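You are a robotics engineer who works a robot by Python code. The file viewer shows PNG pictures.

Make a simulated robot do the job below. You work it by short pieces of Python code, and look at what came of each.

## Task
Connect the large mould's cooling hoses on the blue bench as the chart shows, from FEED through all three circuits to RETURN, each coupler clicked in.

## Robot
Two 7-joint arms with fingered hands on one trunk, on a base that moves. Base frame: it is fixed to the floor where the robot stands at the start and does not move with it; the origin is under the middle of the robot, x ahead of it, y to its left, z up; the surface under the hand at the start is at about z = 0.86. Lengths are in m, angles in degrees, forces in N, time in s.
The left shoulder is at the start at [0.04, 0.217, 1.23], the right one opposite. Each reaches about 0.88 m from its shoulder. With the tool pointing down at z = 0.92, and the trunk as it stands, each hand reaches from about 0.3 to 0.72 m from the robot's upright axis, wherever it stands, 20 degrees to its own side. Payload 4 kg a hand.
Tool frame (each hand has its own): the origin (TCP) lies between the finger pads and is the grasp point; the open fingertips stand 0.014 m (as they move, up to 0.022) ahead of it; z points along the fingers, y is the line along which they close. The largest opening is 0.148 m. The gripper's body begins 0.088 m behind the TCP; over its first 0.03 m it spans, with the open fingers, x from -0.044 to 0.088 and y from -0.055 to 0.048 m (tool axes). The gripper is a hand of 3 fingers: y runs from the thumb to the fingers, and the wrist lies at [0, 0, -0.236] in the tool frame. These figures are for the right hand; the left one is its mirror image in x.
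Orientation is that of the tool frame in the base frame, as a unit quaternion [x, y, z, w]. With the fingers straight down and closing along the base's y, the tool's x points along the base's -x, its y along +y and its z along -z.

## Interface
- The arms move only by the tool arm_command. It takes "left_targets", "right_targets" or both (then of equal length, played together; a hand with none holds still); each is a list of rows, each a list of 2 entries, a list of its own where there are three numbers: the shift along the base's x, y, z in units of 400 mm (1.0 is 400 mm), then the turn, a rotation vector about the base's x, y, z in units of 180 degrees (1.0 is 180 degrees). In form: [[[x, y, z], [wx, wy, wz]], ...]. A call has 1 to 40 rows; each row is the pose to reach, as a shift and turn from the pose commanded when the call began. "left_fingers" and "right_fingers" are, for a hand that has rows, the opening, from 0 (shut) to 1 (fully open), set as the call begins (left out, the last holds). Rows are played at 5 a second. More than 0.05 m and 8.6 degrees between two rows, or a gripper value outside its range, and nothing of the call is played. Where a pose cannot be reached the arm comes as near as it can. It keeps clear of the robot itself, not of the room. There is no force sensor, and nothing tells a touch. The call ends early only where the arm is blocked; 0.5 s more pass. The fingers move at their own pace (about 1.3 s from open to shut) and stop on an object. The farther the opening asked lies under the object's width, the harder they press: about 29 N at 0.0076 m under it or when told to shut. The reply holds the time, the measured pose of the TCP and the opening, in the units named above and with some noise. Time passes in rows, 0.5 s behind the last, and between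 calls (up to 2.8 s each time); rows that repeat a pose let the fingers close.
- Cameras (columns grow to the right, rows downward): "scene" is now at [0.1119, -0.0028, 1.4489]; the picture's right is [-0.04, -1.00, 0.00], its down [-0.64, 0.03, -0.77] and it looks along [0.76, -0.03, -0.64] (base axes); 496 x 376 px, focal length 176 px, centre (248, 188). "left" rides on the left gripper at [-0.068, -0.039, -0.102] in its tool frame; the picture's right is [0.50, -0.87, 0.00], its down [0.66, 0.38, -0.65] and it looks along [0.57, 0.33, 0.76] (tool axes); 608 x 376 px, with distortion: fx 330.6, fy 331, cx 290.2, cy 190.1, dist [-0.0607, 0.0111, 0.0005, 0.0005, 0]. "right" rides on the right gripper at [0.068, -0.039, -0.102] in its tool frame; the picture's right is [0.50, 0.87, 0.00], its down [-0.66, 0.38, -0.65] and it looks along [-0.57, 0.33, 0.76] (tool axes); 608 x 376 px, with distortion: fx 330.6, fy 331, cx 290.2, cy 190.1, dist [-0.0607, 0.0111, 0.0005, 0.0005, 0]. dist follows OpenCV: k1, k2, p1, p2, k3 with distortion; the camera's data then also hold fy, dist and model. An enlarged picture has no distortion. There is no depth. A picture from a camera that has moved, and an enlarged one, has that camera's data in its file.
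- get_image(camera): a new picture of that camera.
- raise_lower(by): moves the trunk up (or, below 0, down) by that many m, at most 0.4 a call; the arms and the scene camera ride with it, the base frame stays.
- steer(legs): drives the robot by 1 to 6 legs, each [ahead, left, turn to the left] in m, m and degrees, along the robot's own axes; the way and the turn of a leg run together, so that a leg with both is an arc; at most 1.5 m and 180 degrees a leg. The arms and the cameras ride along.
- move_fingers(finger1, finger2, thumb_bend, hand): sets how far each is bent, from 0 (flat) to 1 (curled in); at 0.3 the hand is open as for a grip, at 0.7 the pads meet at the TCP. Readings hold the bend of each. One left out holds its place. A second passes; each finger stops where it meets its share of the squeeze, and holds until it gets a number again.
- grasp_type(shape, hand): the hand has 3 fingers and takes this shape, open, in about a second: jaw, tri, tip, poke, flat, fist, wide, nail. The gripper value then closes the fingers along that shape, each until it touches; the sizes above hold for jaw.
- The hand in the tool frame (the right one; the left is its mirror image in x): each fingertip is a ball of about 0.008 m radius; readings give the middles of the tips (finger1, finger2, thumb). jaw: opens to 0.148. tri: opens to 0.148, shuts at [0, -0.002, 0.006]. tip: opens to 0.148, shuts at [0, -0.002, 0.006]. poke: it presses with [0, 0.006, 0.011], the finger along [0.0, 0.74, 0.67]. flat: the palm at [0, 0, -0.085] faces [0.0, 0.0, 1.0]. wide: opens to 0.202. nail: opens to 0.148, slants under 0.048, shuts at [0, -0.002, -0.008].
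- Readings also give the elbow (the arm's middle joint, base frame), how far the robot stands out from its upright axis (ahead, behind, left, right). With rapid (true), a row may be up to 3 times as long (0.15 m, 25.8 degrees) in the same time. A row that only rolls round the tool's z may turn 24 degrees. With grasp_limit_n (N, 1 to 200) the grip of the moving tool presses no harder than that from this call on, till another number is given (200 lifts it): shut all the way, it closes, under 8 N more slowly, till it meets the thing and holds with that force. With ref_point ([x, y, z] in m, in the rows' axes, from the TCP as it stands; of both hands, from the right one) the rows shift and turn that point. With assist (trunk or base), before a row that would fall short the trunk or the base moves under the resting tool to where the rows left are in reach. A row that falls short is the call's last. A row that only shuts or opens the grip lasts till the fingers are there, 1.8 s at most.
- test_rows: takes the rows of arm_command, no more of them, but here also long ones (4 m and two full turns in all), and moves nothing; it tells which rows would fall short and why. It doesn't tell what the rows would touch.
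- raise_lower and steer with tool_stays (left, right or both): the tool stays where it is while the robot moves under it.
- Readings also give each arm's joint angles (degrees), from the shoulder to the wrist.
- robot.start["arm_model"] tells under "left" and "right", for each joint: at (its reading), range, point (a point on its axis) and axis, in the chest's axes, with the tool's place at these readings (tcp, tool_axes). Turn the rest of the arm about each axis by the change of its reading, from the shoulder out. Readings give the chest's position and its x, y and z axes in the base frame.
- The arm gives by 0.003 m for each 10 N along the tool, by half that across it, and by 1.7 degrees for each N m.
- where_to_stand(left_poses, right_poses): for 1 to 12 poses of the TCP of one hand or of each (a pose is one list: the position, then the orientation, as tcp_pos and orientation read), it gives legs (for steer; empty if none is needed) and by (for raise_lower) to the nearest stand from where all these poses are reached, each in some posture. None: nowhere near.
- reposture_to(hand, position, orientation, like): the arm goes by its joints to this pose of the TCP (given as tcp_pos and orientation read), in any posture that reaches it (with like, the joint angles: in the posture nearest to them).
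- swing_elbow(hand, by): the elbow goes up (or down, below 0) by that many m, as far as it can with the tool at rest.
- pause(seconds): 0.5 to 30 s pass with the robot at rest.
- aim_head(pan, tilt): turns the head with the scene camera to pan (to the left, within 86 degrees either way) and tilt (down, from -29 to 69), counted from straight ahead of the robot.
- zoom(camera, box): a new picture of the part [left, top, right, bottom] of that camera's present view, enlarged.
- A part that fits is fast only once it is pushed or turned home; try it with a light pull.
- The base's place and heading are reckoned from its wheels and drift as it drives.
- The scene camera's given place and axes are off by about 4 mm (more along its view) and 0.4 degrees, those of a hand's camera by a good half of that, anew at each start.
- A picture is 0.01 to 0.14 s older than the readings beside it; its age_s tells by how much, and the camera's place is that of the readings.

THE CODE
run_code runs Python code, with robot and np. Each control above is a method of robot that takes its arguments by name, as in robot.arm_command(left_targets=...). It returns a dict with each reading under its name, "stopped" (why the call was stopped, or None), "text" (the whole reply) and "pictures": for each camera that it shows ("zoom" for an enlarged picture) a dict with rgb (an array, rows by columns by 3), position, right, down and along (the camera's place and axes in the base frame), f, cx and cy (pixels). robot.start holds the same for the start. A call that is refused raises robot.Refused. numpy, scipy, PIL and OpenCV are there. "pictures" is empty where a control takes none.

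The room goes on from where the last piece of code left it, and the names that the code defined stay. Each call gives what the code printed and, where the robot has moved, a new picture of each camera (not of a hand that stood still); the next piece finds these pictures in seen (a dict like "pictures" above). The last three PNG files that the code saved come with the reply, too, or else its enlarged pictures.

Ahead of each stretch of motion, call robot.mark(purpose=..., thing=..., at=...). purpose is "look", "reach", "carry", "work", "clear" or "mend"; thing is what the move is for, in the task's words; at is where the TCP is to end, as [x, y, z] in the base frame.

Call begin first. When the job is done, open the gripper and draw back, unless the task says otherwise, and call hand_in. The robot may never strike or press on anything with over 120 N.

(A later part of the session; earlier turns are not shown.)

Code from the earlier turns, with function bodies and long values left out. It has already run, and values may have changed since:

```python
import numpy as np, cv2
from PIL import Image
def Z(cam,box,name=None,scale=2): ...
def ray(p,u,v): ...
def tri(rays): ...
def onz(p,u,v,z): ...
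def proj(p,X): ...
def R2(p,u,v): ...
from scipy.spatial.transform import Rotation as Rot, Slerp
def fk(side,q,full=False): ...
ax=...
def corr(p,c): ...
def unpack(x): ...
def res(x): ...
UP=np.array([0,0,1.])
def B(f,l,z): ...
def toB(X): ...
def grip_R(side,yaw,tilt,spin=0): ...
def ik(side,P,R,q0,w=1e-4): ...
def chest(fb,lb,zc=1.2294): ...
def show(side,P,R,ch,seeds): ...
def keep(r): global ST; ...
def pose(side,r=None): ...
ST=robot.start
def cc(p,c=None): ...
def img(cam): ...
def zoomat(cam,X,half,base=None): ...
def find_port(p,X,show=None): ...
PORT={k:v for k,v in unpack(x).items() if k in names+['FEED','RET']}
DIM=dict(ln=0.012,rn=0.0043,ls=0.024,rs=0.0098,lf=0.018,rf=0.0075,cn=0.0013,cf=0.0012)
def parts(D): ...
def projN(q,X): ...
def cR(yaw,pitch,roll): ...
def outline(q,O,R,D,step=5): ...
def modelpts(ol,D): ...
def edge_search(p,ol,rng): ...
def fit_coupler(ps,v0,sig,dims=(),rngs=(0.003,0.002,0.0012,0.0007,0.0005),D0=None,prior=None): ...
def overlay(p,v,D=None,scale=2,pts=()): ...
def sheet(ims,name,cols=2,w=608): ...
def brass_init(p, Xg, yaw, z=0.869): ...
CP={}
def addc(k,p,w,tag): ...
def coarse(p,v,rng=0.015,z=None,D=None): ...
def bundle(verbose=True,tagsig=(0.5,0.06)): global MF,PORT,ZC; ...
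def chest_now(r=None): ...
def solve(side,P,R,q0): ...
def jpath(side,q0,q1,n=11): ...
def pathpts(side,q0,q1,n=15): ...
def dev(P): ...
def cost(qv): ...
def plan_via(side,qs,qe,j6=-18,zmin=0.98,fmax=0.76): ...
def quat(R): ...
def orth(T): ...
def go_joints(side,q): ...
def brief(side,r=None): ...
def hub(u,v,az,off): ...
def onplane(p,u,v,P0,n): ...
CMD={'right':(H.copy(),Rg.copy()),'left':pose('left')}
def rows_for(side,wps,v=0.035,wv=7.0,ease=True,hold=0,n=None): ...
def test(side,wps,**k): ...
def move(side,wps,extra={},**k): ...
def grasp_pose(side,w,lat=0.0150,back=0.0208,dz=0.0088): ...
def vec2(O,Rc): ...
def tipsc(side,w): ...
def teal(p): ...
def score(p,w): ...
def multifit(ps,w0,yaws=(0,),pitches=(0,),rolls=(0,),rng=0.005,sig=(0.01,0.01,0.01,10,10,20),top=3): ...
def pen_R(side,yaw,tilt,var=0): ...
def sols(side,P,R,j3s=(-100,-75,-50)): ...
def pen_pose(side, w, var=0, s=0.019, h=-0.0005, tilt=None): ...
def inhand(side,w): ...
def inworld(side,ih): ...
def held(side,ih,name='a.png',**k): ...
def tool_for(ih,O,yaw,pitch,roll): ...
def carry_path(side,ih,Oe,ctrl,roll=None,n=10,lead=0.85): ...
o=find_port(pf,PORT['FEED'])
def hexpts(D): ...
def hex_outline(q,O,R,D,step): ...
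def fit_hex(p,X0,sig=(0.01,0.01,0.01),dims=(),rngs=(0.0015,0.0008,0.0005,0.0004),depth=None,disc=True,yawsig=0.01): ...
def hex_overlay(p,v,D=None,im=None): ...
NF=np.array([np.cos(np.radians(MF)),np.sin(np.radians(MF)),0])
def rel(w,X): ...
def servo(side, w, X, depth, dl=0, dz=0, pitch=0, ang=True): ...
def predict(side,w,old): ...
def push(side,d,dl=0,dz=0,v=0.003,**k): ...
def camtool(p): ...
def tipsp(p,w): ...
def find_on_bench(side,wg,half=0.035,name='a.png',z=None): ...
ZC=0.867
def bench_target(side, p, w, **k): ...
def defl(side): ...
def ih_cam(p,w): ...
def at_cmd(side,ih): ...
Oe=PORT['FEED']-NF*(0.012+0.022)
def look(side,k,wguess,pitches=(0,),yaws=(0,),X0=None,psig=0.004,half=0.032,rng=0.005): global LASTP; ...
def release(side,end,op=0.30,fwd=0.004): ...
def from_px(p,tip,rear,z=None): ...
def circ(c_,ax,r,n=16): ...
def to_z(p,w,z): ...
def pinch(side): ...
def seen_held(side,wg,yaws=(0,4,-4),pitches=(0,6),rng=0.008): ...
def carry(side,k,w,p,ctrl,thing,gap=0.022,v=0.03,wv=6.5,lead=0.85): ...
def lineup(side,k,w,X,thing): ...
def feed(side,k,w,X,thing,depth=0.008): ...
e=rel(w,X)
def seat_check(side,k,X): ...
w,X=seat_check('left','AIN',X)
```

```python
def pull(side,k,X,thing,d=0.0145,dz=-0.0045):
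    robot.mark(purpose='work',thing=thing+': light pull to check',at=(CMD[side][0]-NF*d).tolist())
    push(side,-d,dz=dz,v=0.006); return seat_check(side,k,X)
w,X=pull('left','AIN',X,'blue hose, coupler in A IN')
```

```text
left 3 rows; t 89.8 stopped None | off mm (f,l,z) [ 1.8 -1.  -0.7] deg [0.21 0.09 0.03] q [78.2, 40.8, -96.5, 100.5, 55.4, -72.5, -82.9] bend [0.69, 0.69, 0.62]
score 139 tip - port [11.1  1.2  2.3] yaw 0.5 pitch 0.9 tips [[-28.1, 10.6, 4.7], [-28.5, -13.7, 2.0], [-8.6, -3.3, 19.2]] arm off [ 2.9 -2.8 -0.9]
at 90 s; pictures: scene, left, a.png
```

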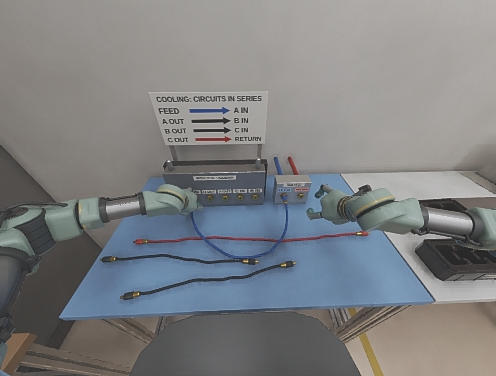

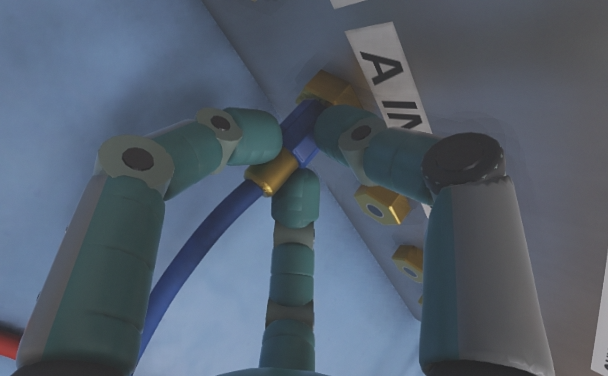

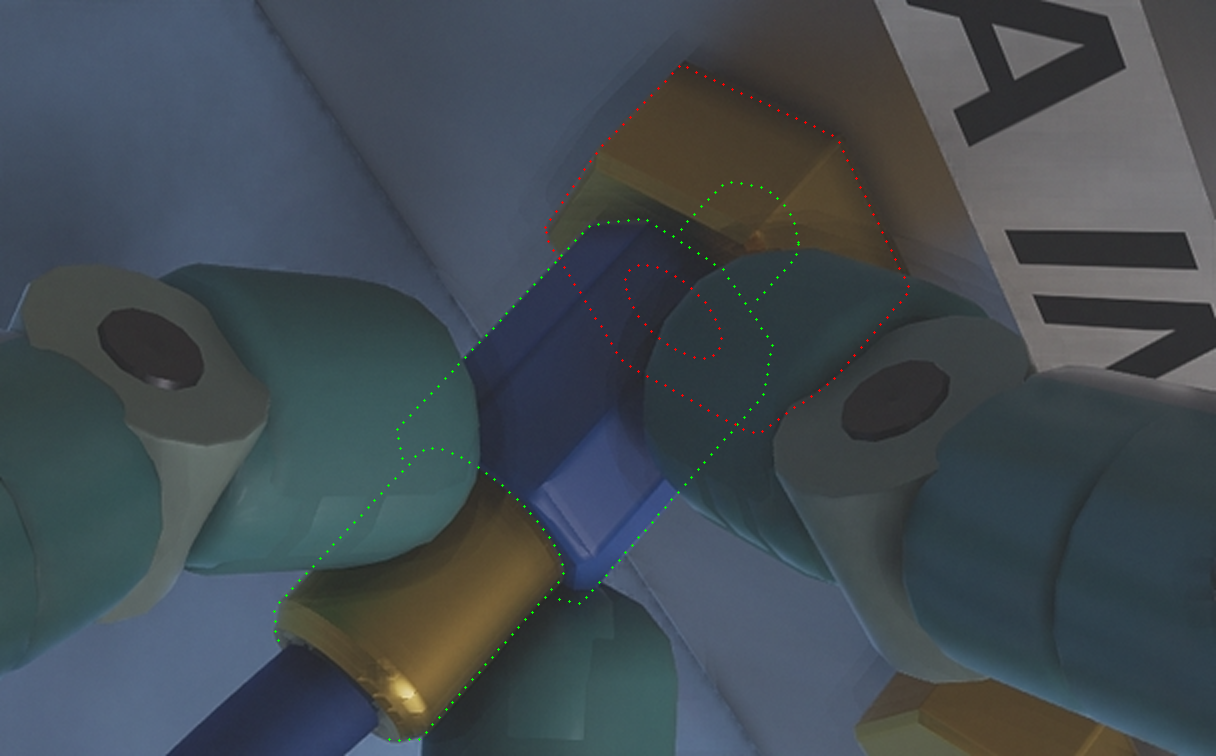

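```python
pb=Z('scene',[90,190,330,310],'b.png'); pb['cam']='scene'
for k in ('k2L','k1L','k1R','k2R'):
    w_,p_=find_on_bench('scene',CP[k],name=None); CP[k]=w_; print(k,toB(w_[:3]),w_[3]-MF)
ps=zoomat('scene',CP['k2R'][:3],0.07); Image.fromarray(overlay(ps,CP['k2R'])).save('a.png')
```

```text
fit 282 [ 0.7305  0.5194  0.867  77.6326  0.1221  0.1845] 234 0.44 0.94
k2L [0.5867 0.6776 0.867 ] 91.36595133471572
fit 301 [ 0.583   0.4215  0.867  85.1839  0.1621  2.9368] 253 0.42 0.96
k1L [0.4666 0.5475 0.867 ] 98.9171896526143
fit 282 [  0.5396  -0.1003   0.867  -94.798    0.347   -3.1121] 223 0.41 0.98
k1R [0.548  0.0303 0.867 ] -81.06470838841143
fit 183 [   0.5792    0.0186    0.867  -108.6905   -0.0059    0.486 ] 145 0.44 0.98
k2R [0.5583 0.1552 0.867 ] -94.95720478669878
at 90 s; pictures: b.png, a.png
```

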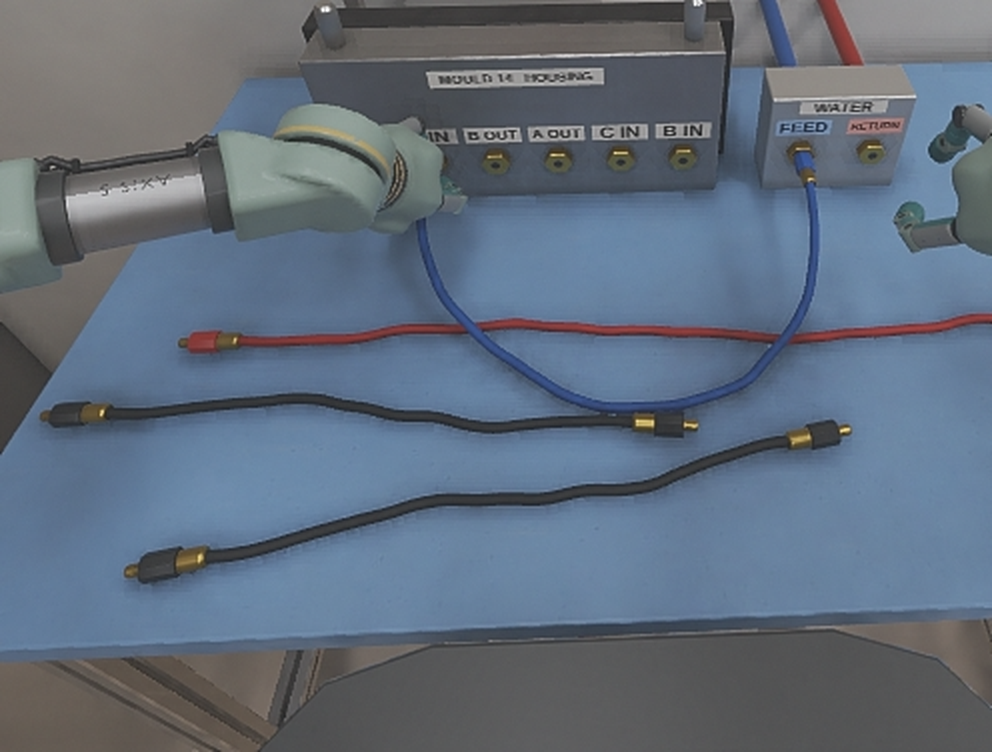

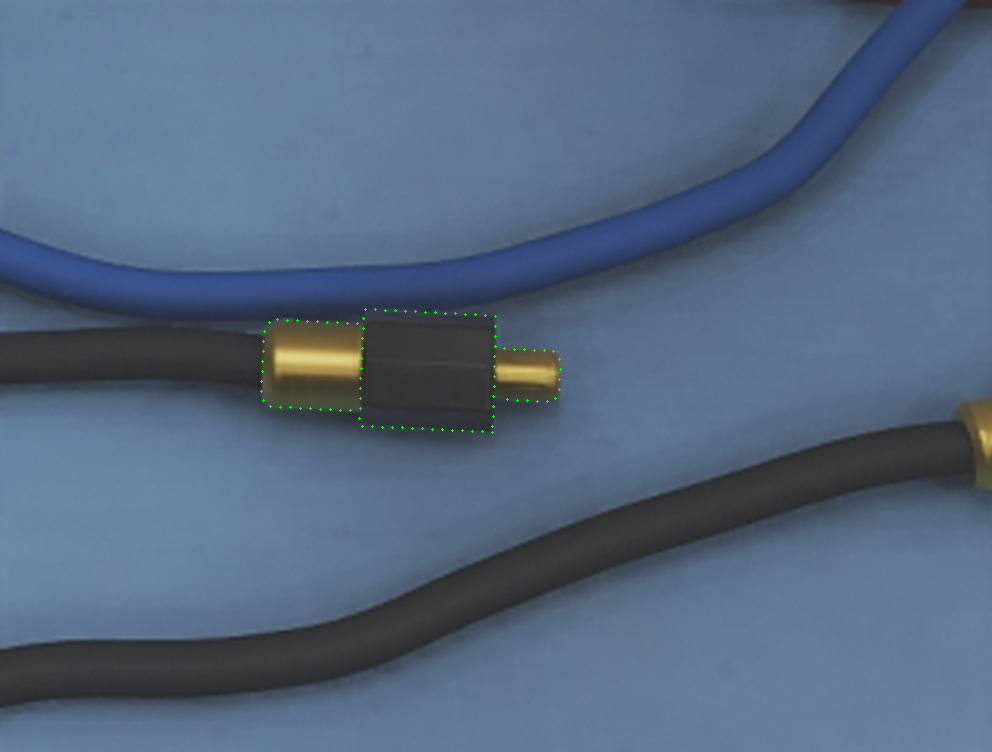

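```python
def sols2(side,P,R,j3s=(-130,-110,-90,-70),dB=(0,0,0)):
    return sols(side,P-B(*dB),R,j3s)[1]
G1,R1=pen_pose('left',CP['k1L'],s=0.0315)
for dB in ((0,0,0),(0,0,0.1),(-0.08,0,0),(0,-0.1,0),(-0.08,-0.08,0)):
    print('left k1L',dB,sols2('left',G1,R1,dB=dB))
for dB in ((0,0,0),(0,0.05,0),(0,-0.05,0),(0,0,0.1)):
    print('right k1L',dB,sols2('right',G1,R1,dB=dB))
Pc,Rc_=CMD['left']
wps=[(Pc-NF*0.03+UP*0.07,Rc_),(G1+UP*0.08,R1),(G1,R1)]
t=test('left',wps,v=0.045,wv=8)
```

```text
left k1L (0, 0, 0) [[89, 31, -130, 122, 123, -127, 60], [75, 38, -110, 122, 145, -164, 84]]
left k1L (0, 0, 0.1) [[75, 28, -130, 108, 109, -120, 54], [62, 35, -110, 108, 116, -146, 64]]
left k1L (-0.08, 0, 0) [[91, 28, -130, 106, 121, -121, 42], [79, 34, -110, 106, 131, -150, 58]]
left k1L (0, -0.1, 0) [[89, 49, -130, 123, 111, -129, 47], [75, 54, -110, 123, 122, -152, 58]]
left k1L (-0.08, -0.08, 0) [[91, 40, -130, 107, 112, -121, 33], [79, 45, -110, 107, 118, -143, 42]]
right k1L (0, 0, 0) [[91, -22, -130, 83, 74, -5, -152], [76, -13, -110, 83, 83, -30, -169]]
right k1L (0, 0.05, 0) [[92, -15, -130, 93, 36, -8, -117], [76, -5, -110, 93, 76, -31, -163], [59, -2, -90, 93, 78, -55, -171]]
right k1L (0, -0.05, 0) []
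right k1L (0, 0, 0.1) [[72, -21, -130, 68, 101, -9, 167], [61, -14, -110, 68, 86, -28, 171], [48, -12, -90, 68, 78, -47, 167], [35, -14, -70, 68, 71, -64, 161]]
17 rows: every row is in reach
left fingertips at the last pose, as now bent (base frame): [[0.569, 0.396, 0.874], [0.594, 0.394, 0.875], [0.582, 0.413, 0.891]]
at 90 s; pictures: scene
```

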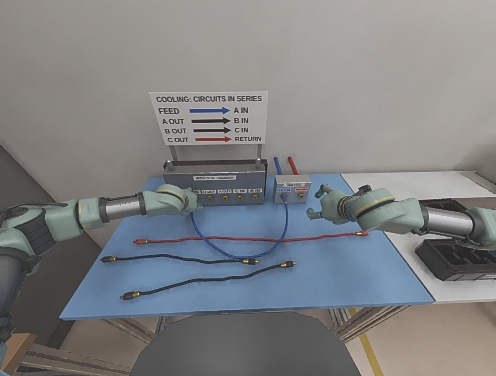

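```python
def bez(side,pts,R1,n=10,t0=0.0,t1=0.85,P0R0=None):
    from math import comb
    P0,R0=P0R0 or CMD[side]; pts=np.array([P0]+list(pts)); m=len(pts)-1; sl=Slerp([0,1],Rot.from_matrix(np.array([R0,R1]))); out=[]
    for t in np.linspace(0,1,n+1)[1:]:
        out.append((sum(comb(m,i)*t**i*(1-t)**(m-i)*pts[i] for i in range(m+1)),sl(np.clip((t-t0)/(t1-t0),0,1)).as_matrix()))
    return out
w=CP['k1L'].copy(); w[:3]-=NF*0.002; w[4:6]=0
G1,R1=pen_pose('left',w,s=0.0315,h=-0.0003); Pc,Rc_=CMD['left']
st=(Pc+NF*0.0025-NF*0.012+UP*0.025,Rc_)
wps=bez('left',[st[0]-NF*0.04+UP*0.06,G1+UP*0.11,G1+UP*0.03],R1,n=14,t0=0.08,t1=0.85,P0R0=st)
robot.mark(purpose='reach',thing='first black hose, coupler for A OUT (after letting go at A IN)',at=G1.tolist())
r=release('left',wps,op=0.28,fwd=0.0025)
if r is not None:
    w,p=find_on_bench('left',w); print(tipsp(p,w),toB(w[:3]-CP['k1L'][:3])*1e3,toB(camtool(p)[0]-CMD['left'][0])*1e3)
    ps=zoomat('scene',PORT['AIN']-NF*0.015,0.045); Image.fromarray(overlay(ps,None)).save('b.png')
```

```text
t 94.6 stopped None tcp [0.5779, 0.3933, 0.9108] B [0.4683 0.519  0.9108] q [96.6, 29.0, -134.8, 126.4, 123.8, -120.3, 58.7] w 0.0424 bend [0.59, 0.59, 0.58] tips [[-0.0242, 0.0144, 0.0059], [0.0249, 0.0149, 0.0056], [-0.0002, -0.029, 0.0061]] chest [0.1871, 0.1569, 1.2318]
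fit 224 [ 0.5804  0.4219  0.8683 85.38    0.5744  0.4265] 183 0.43 0.98
[[-33.5, 24.1, 28.0], [-34.2, -25.0, 28.2], [-3.0, 0.2, 59.0]] [-2.6479 -0.1694  1.2542] [-0.109  -0.7005  1.0637]
at 95 s; pictures: scene, left, a.png, b.png
```

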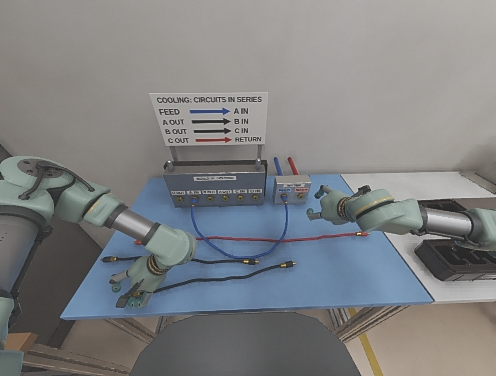

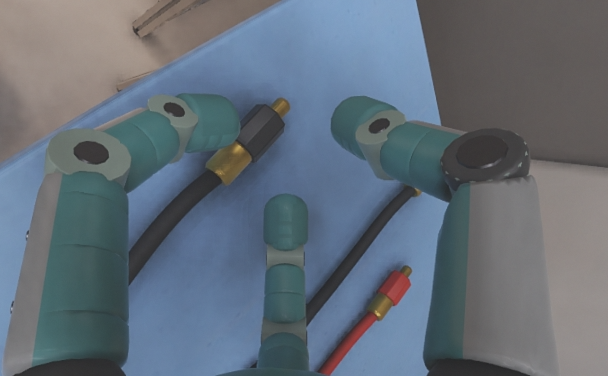

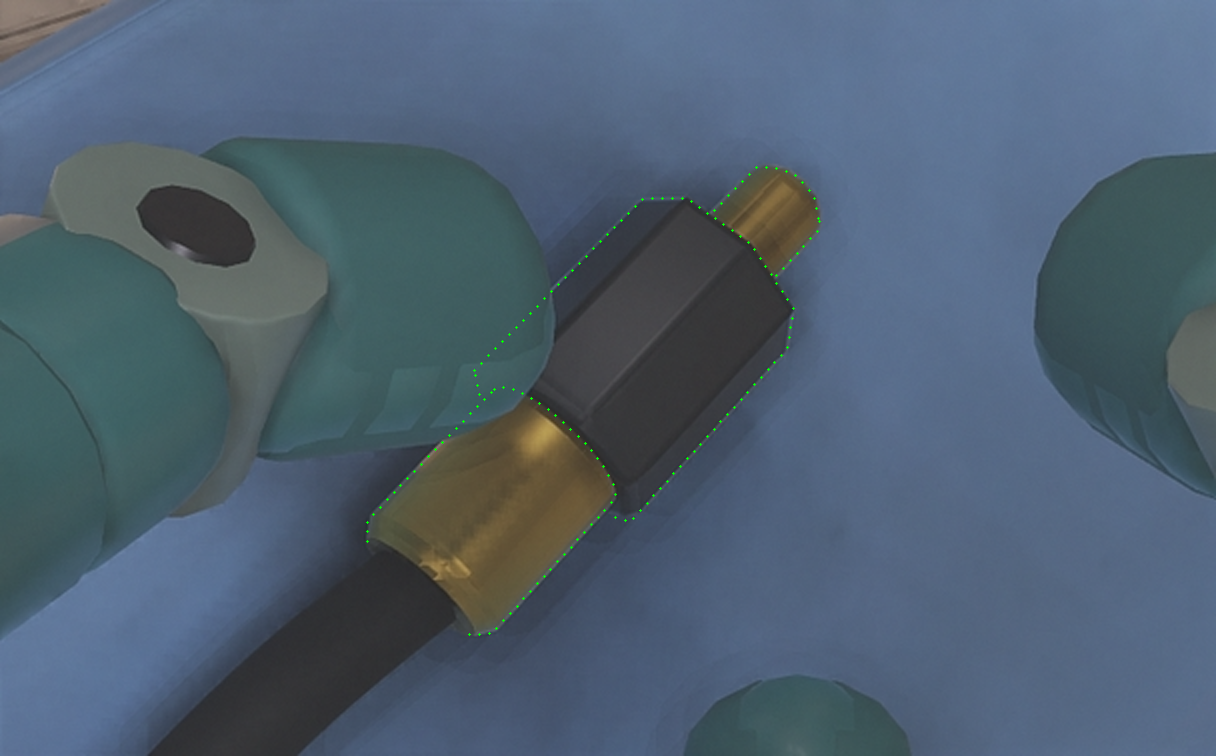

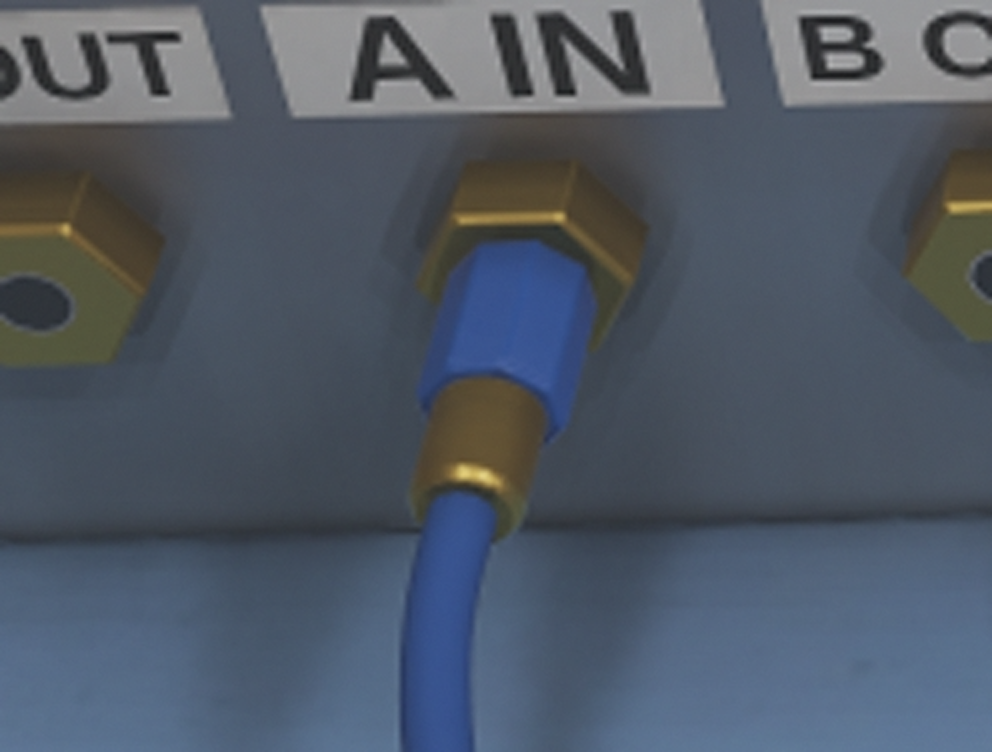

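```python
def grasp(side,w,p,thing,s=0.033,op=0.175):
    w=to_z(p,w,ZC)
    G,Rp=bench_target(side,p,w,s=s,h=-0.0008)
    robot.mark(purpose='reach',thing=thing,at=G.tolist())
    r=move(side,[(G,Rp)],v=0.009,extra={side+'_fingers':op})
    w,p=find_on_bench(side,w); tp=tipsp(p,w); print(tp)
    if abs(tp[0][1]+tp[1][1])<7 and max(tp[0][2],tp[1][2])<2.8 and abs(tp[0][1]-tp[1][1])<44 and -37<(tp[0][0]+tp[1][0])/2<-29:
        pinch(side)
        wg=w.copy(); wg[:3]+=cR(*w[3:6])[:,0]*0.005+UP*0.004
        w,p=seen_held(side,wg)
    else: print('NOT pinched')
    return w,p
w,p=grasp('left',w,p,'first black hose, coupler for A OUT')
```

```text
left 5 rows; t 96.2 stopped None | off mm (f,l,z) [ 0.6 -0.7  0.7] deg [-0.05  0.02 -0.11] q [90.8, 29.6, -132.6, 123.2, 121.7, -123.0, 59.9] bend [0.64, 0.64, 0.63]
fit 191 [ 0.5801  0.4217  0.8679 85.2382  0.5711  1.2406] 151 0.05 0.98
[[-31.3, 15.6, 0.9], [-31.8, -18.2, 1.3], [-10.7, -1.1, 22.5]]
pinch 97.3 [0.0025 0.002 ] 0.0252 [0.68, 0.67, 0.63]
pinch 98.1 [0.0054 0.0048] 0.0259 [0.69, 0.69, 0.62]
129.3 [ 0.5798  0.4256  0.8718 86.5664 -1.4709  4.0275] 113 0.38 0.92 sd [0.0004 0.0004 0.0005 0.3183 0.5097 2.1222]
tips [[-31.0, 12.7, 1.4], [-32.0, -13.2, 2.8], [-13.7, 0.5, 17.9]]
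at 98 s; pictures: scene, left, a.png
```

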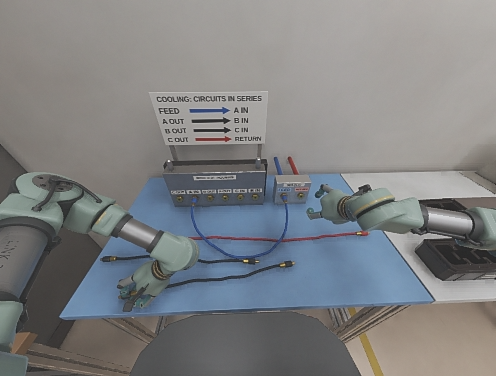

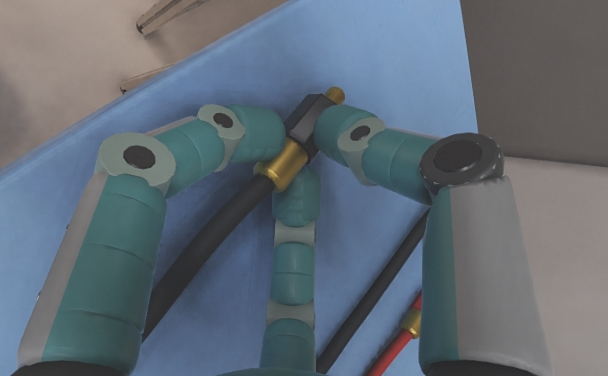

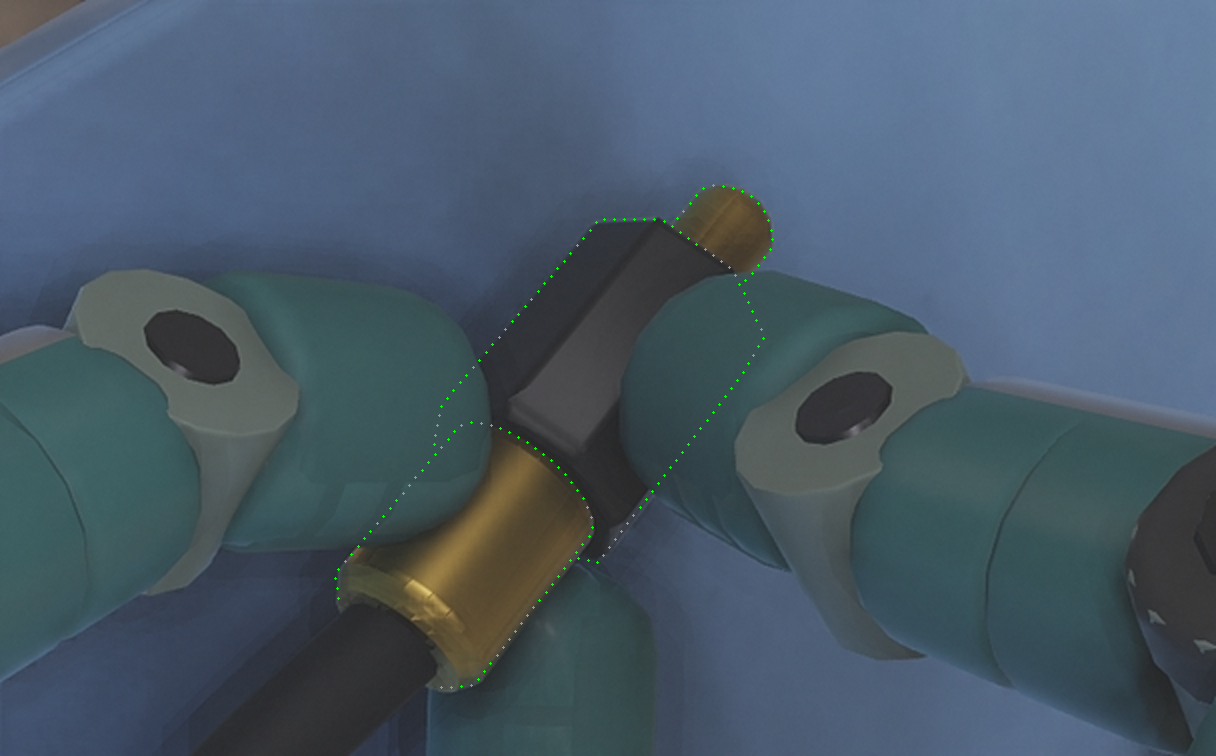

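```python
from scipy.optimize import minimize
from math import comb
def resample(P,n):
    P=np.array(P,float); s=np.r_[0,np.cumsum(np.linalg.norm(np.diff(P,axis=0),axis=1))]; t=np.linspace(0,s[-1],n+1)
    return np.c_[np.interp(t,s,P[:,0]),np.interp(t,s,P[:,1])],s[-1]
def rod(P,path,Lf=0.065,wc=0.15,free=0.11,n=22):
    # P: hose from the held ferrule's end to the far coupler's tip (bench f,l); path: (f,l,heading of the hose)
    Q,L=resample(P,n); ds=L/n; th=np.unwrap(np.arctan2(*np.diff(Q,axis=0)[:,::-1].T)); s=(np.arange(n)+1)*ds
    wt=np.where(s<free,0,ds); wt[np.argmax(s>=free)]+=0.04; wt[-2:]+=wc/2; EI=Lf**3; k=np.full(n,EI/ds); k[-1]*=30
    X=Q[1:].copy(); out=[]
    h0=path[0][2]; th=th+2*np.pi*np.round((h0-th[0])/(2*np.pi)); k0=np.diff(np.r_[th[0],th])*0.7
    for f_,l_,h in path[1:]:
        def E(t):
            d=np.diff(np.r_[h,t])-k0; U=np.c_[np.cos(t),np.sin(t)]*ds; Y=np.array([f_,l_])+np.cumsum(U,0); D=Y-X; m=np.sqrt((D**2).sum(1)+2e-4**2)
            F=np.cumsum((wt[:,None]*D/m[:,None])[::-1],0)[::-1]; g=k*d; g[:-1]-=(k*d)[1:]
            return (0.5*(k*d*d).sum()+(wt*m).sum())*1e3,(g+F[:,1]*U[:,0]-F[:,0]*U[:,1])*1e3
        th=minimize(E,th,jac=True,method='BFGS',options=dict(maxiter=200)).x
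        X=np.array([f_,l_])+np.cumsum(np.c_[np.cos(th),np.sin(th)]*ds,0); out.append(np.vstack([[f_,l_],X]))
    return out
def cpath(O0,y0,ctrl,Oe,lead=0.85,start=0.0,n=40):
    pts=np.array([O0]+ctrl+[Oe]); m=len(pts)-1; out=[]
    for t in np.linspace(0,1,n+1):
        O=sum(comb(m,i)*t**i*(1-t)**(m-i)*pts[i] for i in range(m+1)); y=np.radians(y0*(1-np.clip((t-start)/(lead-start),0,1)))
        out.append((O[0]-0.042*np.cos(y),O[1]-0.042*np.sin(y),y+np.pi))
    return out
def trace(p,px): return np.array([toB(onz(cc(p),u/2,v/2,0.864))[:2] for u,v in px])
K1=trace(pb,[(205,556),(260,550),(340,524),(430,499),(540,497),(640,486),(720,457),(790,440),(850,430)])
K2=trace(pb,[(107,412),(200,407),(305,398),(400,416),(490,428),(635,422),(698,426)])
BLU=trace(pb,[(470,322),(540,380),(610,408),(690,403),(745,383),(790,335)])
import matplotlib; matplotlib.use('Agg'); import matplotlib.pyplot as plt
fig,ax=plt.subplots(2,3,figsize=(15,9)); ax=ax.ravel()
def draw(a_,out,title):
    for i,o in enumerate(out):
        if i%8==7: a_.plot(-o[:,1],o[:,0],'k',alpha=0.2+0.8*(i==len(out)-1))
    a_.plot(-K2[:,1],K2[:,0],'g'); a_.plot(-BLU[:,1],BLU[:,0],'b'); a_.axhline(0.42); a_.axhline(0.835); a_.set_aspect('equal'); a_.set_xlim(-0.75,0.3); a_.set_ylim(0.35,0.87); a_.set_title(title); a_.grid()
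o=rod([(0.71,-0.185),(0.70,0.1),(0.695,0.505)],cpath([0.72,-0.237],-90,[[0.69,-0.12],[0.70,0.012]],[0.779,0.012]),n=28); draw(ax[0],o,'blue check: end %s'%o[-1][-1].round(3))
O0=toB(w[:3])[:2].tolist(); Oe=[0.823,0.272]
for i,(ctrl,ld,s0) in enumerate([([[0.55,0.50],[0.68,0.272]],0.85,0),([[0.66,0.56],[0.72,0.272]],0.85,0),([[0.50,0.35],[0.62,0.272]],0.85,0),([[0.50,0.28],[0.60,0.20]],0.9,0.3),([[0.58,0.36],[0.68,0.20]],0.9,0.2)]):
    o=rod(K1,cpath(O0,100,ctrl,Oe,ld,s0)); d=o[-1][-1]-o[-1][-3]; draw(ax[i+1],o,'%s end %s %d'%(ctrl,o[-1][-1].round(2),np.degrees(np.arctan2(d[1],d[0]))))
plt.tight_layout(); plt.savefig('a.png',dpi=80)
```

```text
Traceback (most recent call last):
  File "code76", line 31, in <module>
    import matplotlib; matplotlib.use('Agg'); import matplotlib.pyplot as plt
    ^^^^^^^^^^^^^^^^^
ModuleNotFoundError: No module named 'matplotlib'
at 98 s; pictures: none, as the robot has not moved
```

```python
def draw(out,title,others):
    im=np.full((330,560,3),255,np.uint8); T_=lambda P:np.c_[(0.75-np.array(P)[:,1])*530,(0.9-np.array(P)[:,0])*530+30].astype(np.int32)
    for f_ in (0.42,0.835): cv2.polylines(im,[T_([(f_,0.7),(f_,-0.3)])],False,(150,150,150),1)
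    for P,c_ in others: cv2.polylines(im,[T_(P)],False,c_,2)
    for i,o in enumerate(out):
        if i%8==7: cv2.polylines(im,[T_(o)],False,(0,0,0) if i==len(out)-1 else (200,170,170),2 if i==len(out)-1 else 1)
    cv2.putText(im,title,(5,20),0,0.45,(0,0,0),1); return im
OT=[(K2,(0,160,0)),(BLU,(0,0,255))]; ims=[]
o=rod([(0.71,-0.185),(0.70,0.1),(0.695,0.505)],cpath([0.72,-0.237],-90,[[0.69,-0.12],[0.70,0.012]],[0.779,0.012]),n=28); ims.append(draw(o,'blue check: end %s'%o[-1][-1].round(3),[]))
O0=toB(w[:3])[:2].tolist(); Oe=[0.823,0.272]
for i,(ctrl,ld,s0) in enumerate([([[0.55,0.50],[0.68,0.272]],0.85,0),([[0.66,0.56],[0.72,0.272]],0.85,0),([[0.50,0.35],[0.62,0.272]],0.85,0),([[0.50,0.28],[0.60,0.20]],0.9,0.3),([[0.58,0.36],[0.68,0.20]],0.9,0.2)]):
    o=rod(K1,cpath(O0,100,ctrl,Oe,ld,s0)); d=o[-1][-1]-o[-1][-3]; ims.append(draw(o,'%s end %s %d'%(ctrl,o[-1][-1].round(2),np.degrees(np.arctan2(d[1],d[0]))),OT))
Image.fromarray(np.vstack([np.hstack(ims[i:i+2]) for i in (0,2,4)])).save('a.png')
```

```text
at 98 s; pictures: a.png
```

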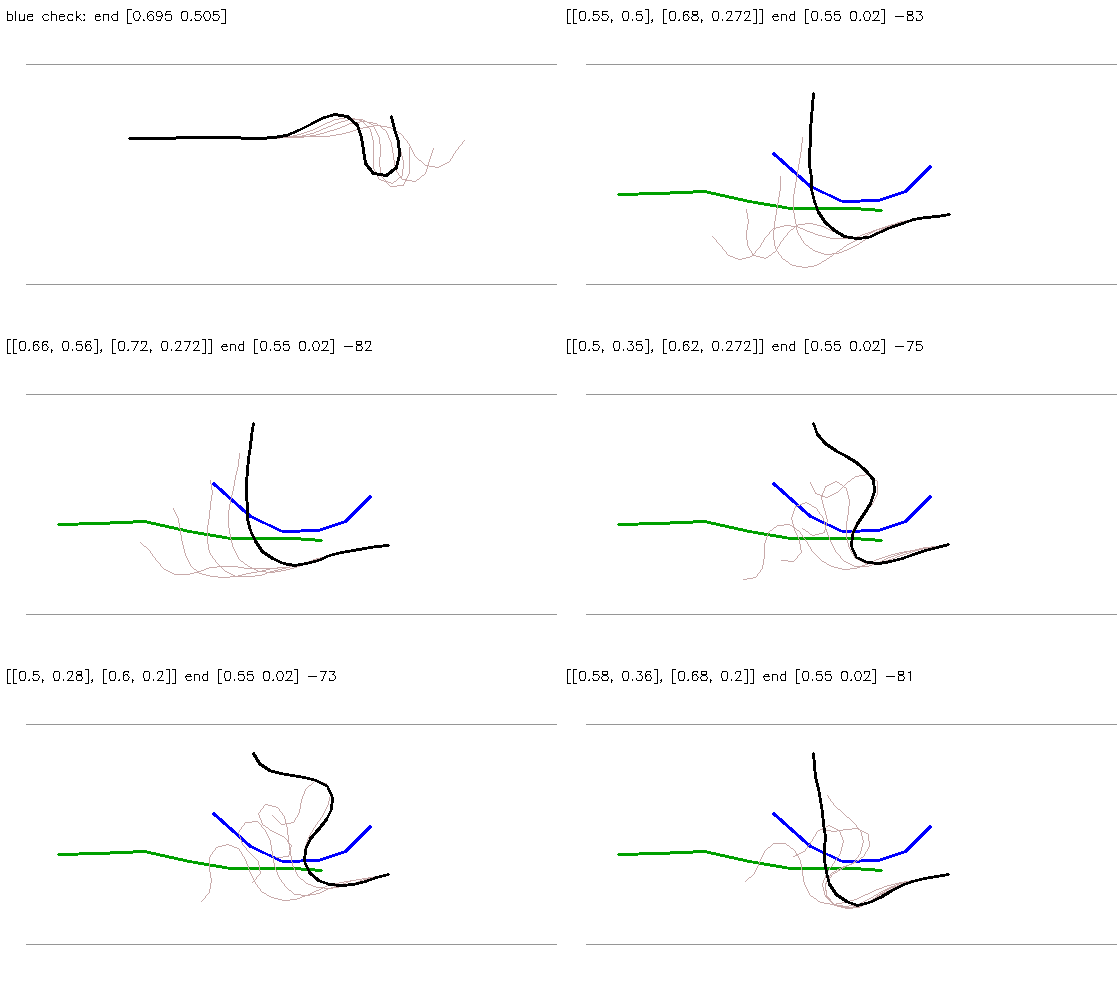

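```python
ims=[]
for Lf in (0.11,0.14,0.17):
    o=rod([(0.71,-0.185),(0.70,0.1),(0.695,0.505)],cpath([0.72,-0.237],-90,[[0.69,-0.12],[0.70,0.012]],[0.779,0.012]),n=28,Lf=Lf); ims.append(draw(o,'blue Lf %.2f: end %s'%(Lf,o[-1][-1].round(3)),[]))
for i,(ctrl,ld,s0) in enumerate([([[0.55,0.50],[0.68,0.272]],0.85,0),([[0.66,0.56],[0.72,0.272]],0.85,0),([[0.58,0.36],[0.68,0.25]],0.9,0.2)]):
    o=rod(K1,cpath(O0,100,ctrl,Oe,ld,s0),Lf=0.14); d=o[-1][-1]-o[-1][-3]; ims.append(draw(o,'%s end %s %d'%(ctrl,o[-1][-1].round(2),np.degrees(np.arctan2(d[1],d[0]))),OT))
Image.fromarray(np.vstack([np.hstack([ims[i],ims[i+3]]) for i in range(3)])).save('a.png')
```

```text
at 98 s; pictures: a.png
```

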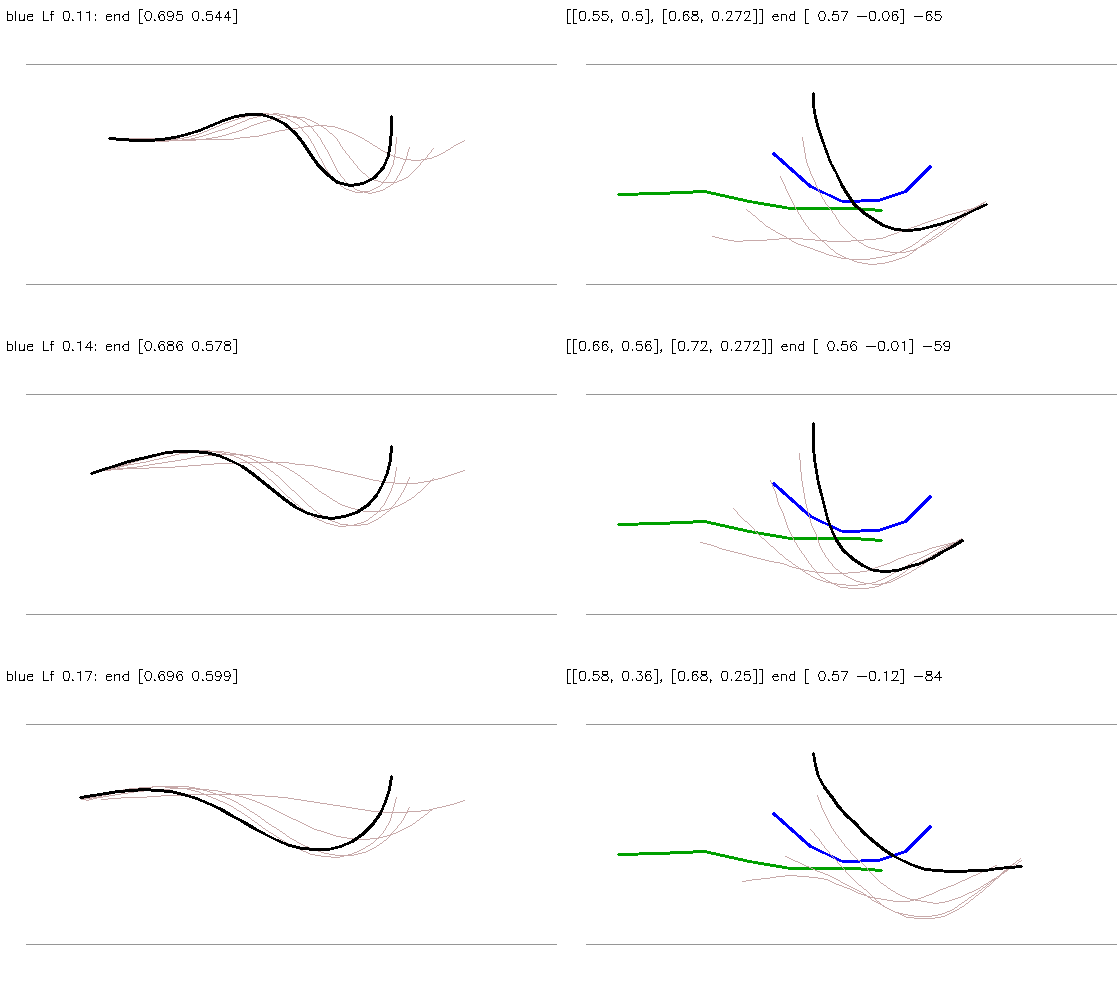

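```python
w,X=carry('left','AOUT',w,p,[B(0.53,0.51,0.985),B(0.68,0.272,0.945)],'first black hose, coupler into A OUT',v=0.032,wv=6.5)
```

```text
19 rows: every row is in reach
left fingertips at the last pose, as now bent (base frame): [[0.804, 0.096, 0.92], [0.797, 0.071, 0.92], [0.817, 0.079, 0.936]]
left 19 rows; t 103.1 stopped None | off mm (f,l,z) [ 0.7 -0.7 -0.9] deg [ 0.03 -0.04  0.14] q [77.7, 25.0, -100.2, 105.2, 52.9, -90.8, -59.9] bend [0.69, 0.69, 0.62]
t 103.1 stopped None tcp [0.7992, 0.0836, 0.9229] B [0.7567 0.2705 0.9229] q [77.7, 25.0, -100.2, 105.2, 52.9, -90.8, -59.9] w 0.0111 bend [0.69, 0.69, 0.62] tips [[-0.0118, 0.0009, 0.0043], [0.0128, 0.0016, 0.0041], [-0.0002, -0.0221, 0.0065]] chest [0.1893, 0.1569, 1.2266]
160.6 [  0.8314   0.0763   0.9179 -13.2834   0.5984  -0.7557] 128 0.43 0.98 sd [0.0002 0.0003 0.0004 0.326  0.3982 2.0258]
port seen - known (f,l,z) mm [-2.5 -0.2  1.8] 207 0.32 1.0 | cam tool - cmd [ 0.4 -0.7  0.3]
tip - port (in,left,up) mm [-19.2  -0.4  -1.5] yaw 0.4 pitch 0.6 roll -0.8 tips [[-30.4, 11.4, 3.1], [-31.7, -13.2, 2.4], [-13.4, -0.9, 18.2]]
at 103 s; pictures: scene, left, a.png
```

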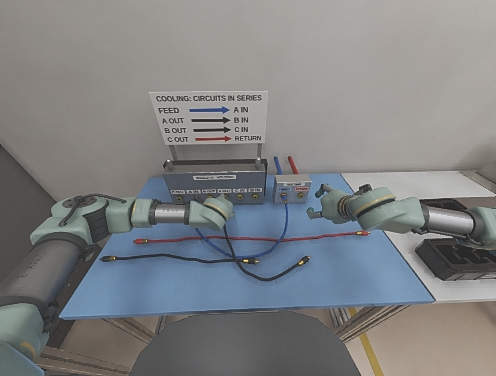

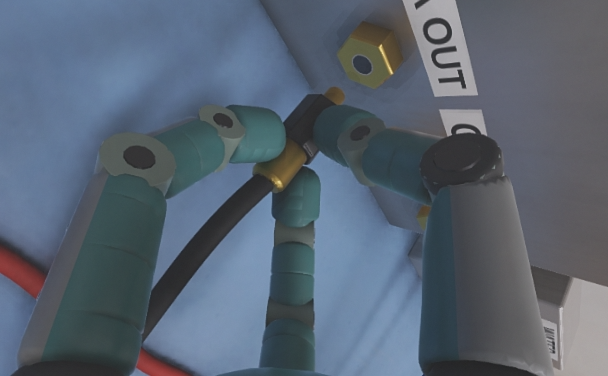

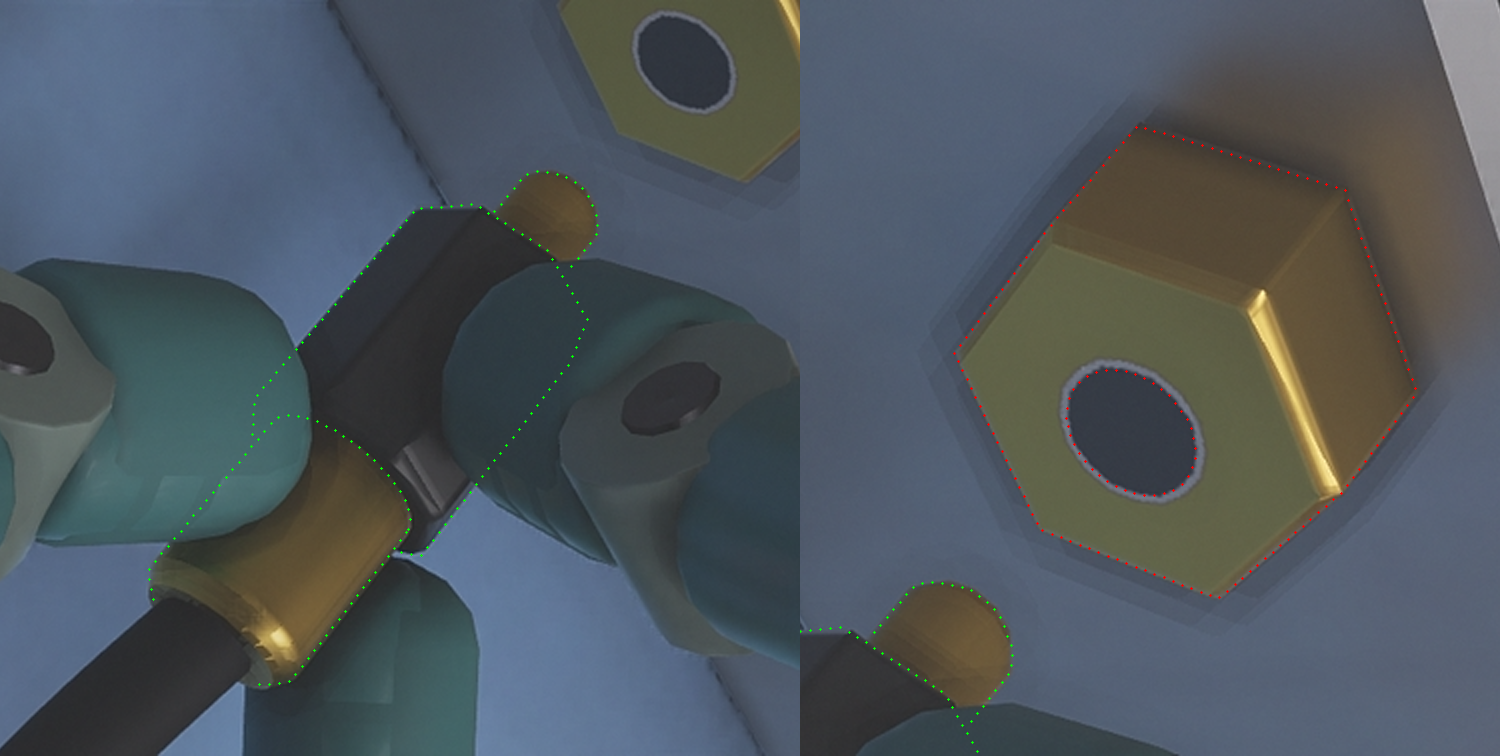

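```python
th='first black hose, coupler into A OUT'
w,X=lineup('left','AOUT',w,X,th)
e=rel(w,X)
if np.hypot(e[1],e[2])<1.6 and abs(w[4])<3 and abs(w[3]-MF)<3:
    w,X=feed('left','AOUT',w,X,th,depth=0.006)
```

```text
left 4 rows; t 104.3 stopped None | off mm (f,l,z) [-0.4 -0.9 -0.4] deg [0.02 0.02 0.07] q [78.5, 24.6, -99.9, 101.6, 53.4, -86.8, -64.0] bend [0.69, 0.69, 0.62]
161.8 [  0.8463   0.0723   0.9182 -13.6457  -0.0904  -0.383 ] 128 0.41 0.98 sd [0.0002 0.0003 0.0004 0.3269 0.4023 1.9897]
port seen - known (f,l,z) mm [-2.9 -0.2  0.8] 134 0.15 1.0 | cam tool - cmd [-0.4 -1.6 -1. ]
tip - port (in,left,up) mm [-3.4 -0.8 -0.4] yaw 0.1 pitch -0.1 roll -0.4 tips [[-30.4, 11.4, 3.1], [-31.8, -13.2, 2.5], [-13.4, -0.9, 18.2]]
left 3 rows; t 105.3 stopped None | off mm (f,l,z) [-0.7 -0.7  1.2] deg [0.12 0.17 0.18] q [78.7, 24.3, -99.8, 99.7, 53.5, -85.0, -65.7] bend [0.69, 0.68, 0.63]
122.0 [  0.8539   0.0725   0.9181 -16.9134  -4.9981   4.5319] 107 0.29 0.93 sd [0.0003 0.0003 0.0004 0.4115 0.5122 1.5102]
port seen - known (f,l,z) mm [-2.1  1.1  0.8] 80 0.29 1.0 | cam tool - cmd [-1.  -0.2 -0.6]
tip - port (in,left,up) mm [ 3.  -0.7 -1.5] yaw -3.2 pitch -5.0 roll 4.5 tips [[-31.0, 10.0, -0.0], [-29.0, -14.3, 0.7], [-13.4, 0.2, 17.9]]
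at 105 s; pictures: scene, left, a.png
```

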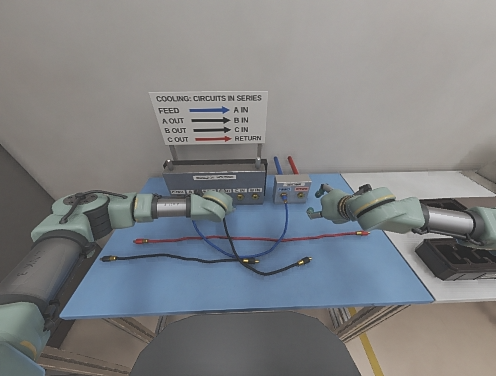

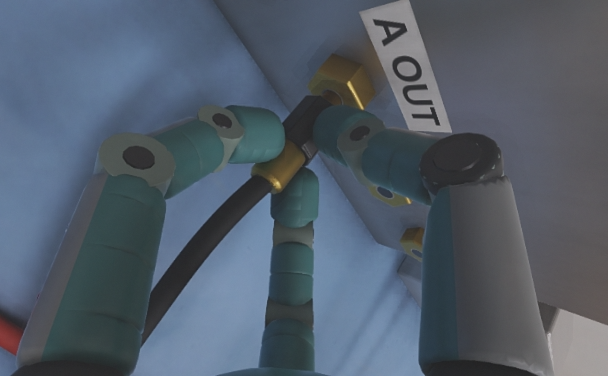

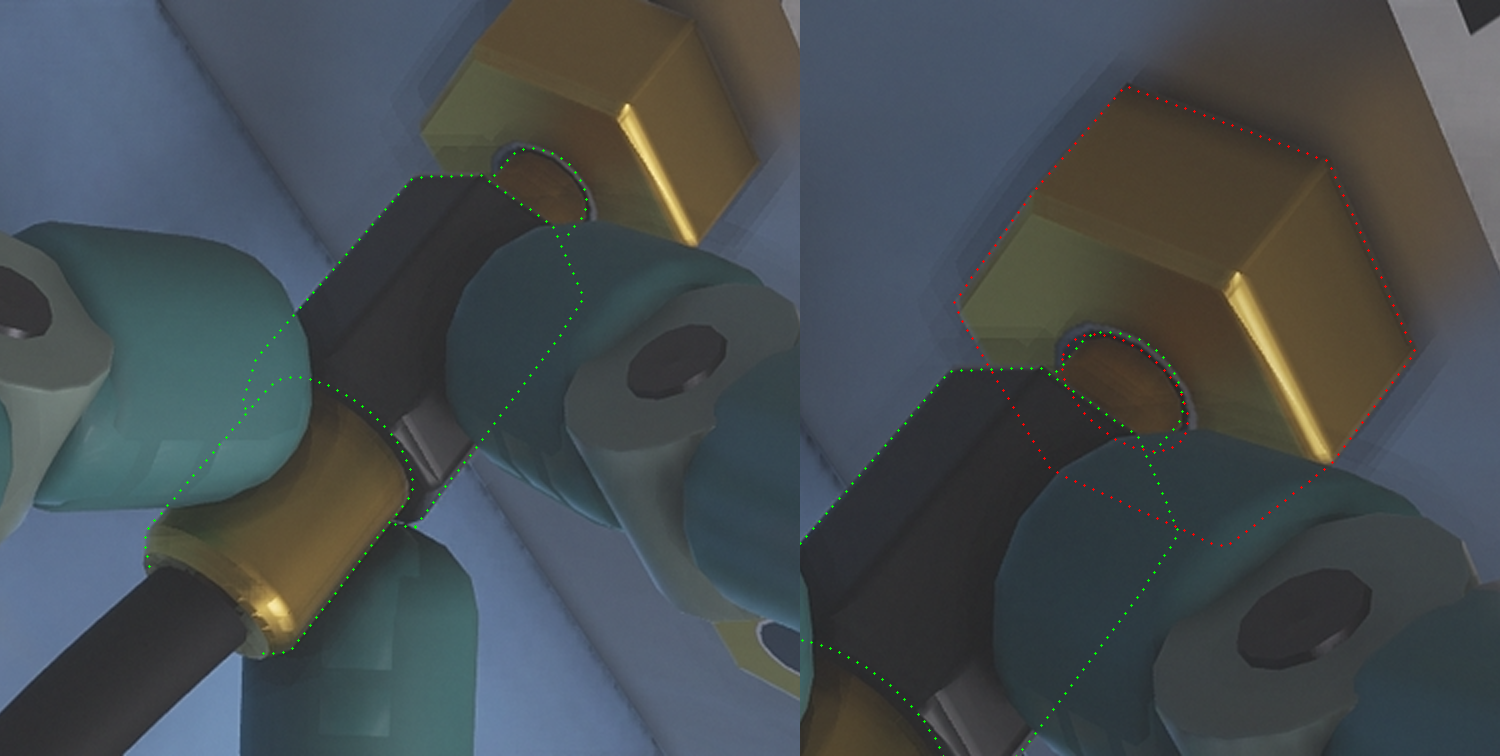

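```python
def home(side,k,X,d=0.0225,dz=0.0042):
    Pc,Rc=CMD[side]
    move(side,[(Pc+NF*0.004,Rc),(Pc+NF*d+UP*dz,Rc)],v=0.0038,ease=False); print(ST[side+'_fingertips'])
    return seat_check(side,k,X)
w,X=home('left','AOUT',X)
```

```text
left 7 rows; t 107.0 stopped None | off mm (f,l,z) [-8.7 -1.5 -0.5] deg [ 0.19  0.75 -0.01] q [79.5, 23.2, -99.4, 95.0, 54.5, -81.2, -70.0] bend [0.68, 0.67, 0.63]
[[-0.0121, 0.006, 0.0039], [0.0134, 0.007, 0.005], [0.0002, -0.0208, 0.0061]]
score 125 tip - port [12.2  0.4  0.6] yaw 0.4 pitch 0.3 tips [[-26.5, 12.0, 3.3], [-27.4, -13.5, 4.5], [-6.8, 0.8, 22.3]] arm off [-8.2 -1.8 -1.3]
at 107 s; pictures: scene, left, a.png
```

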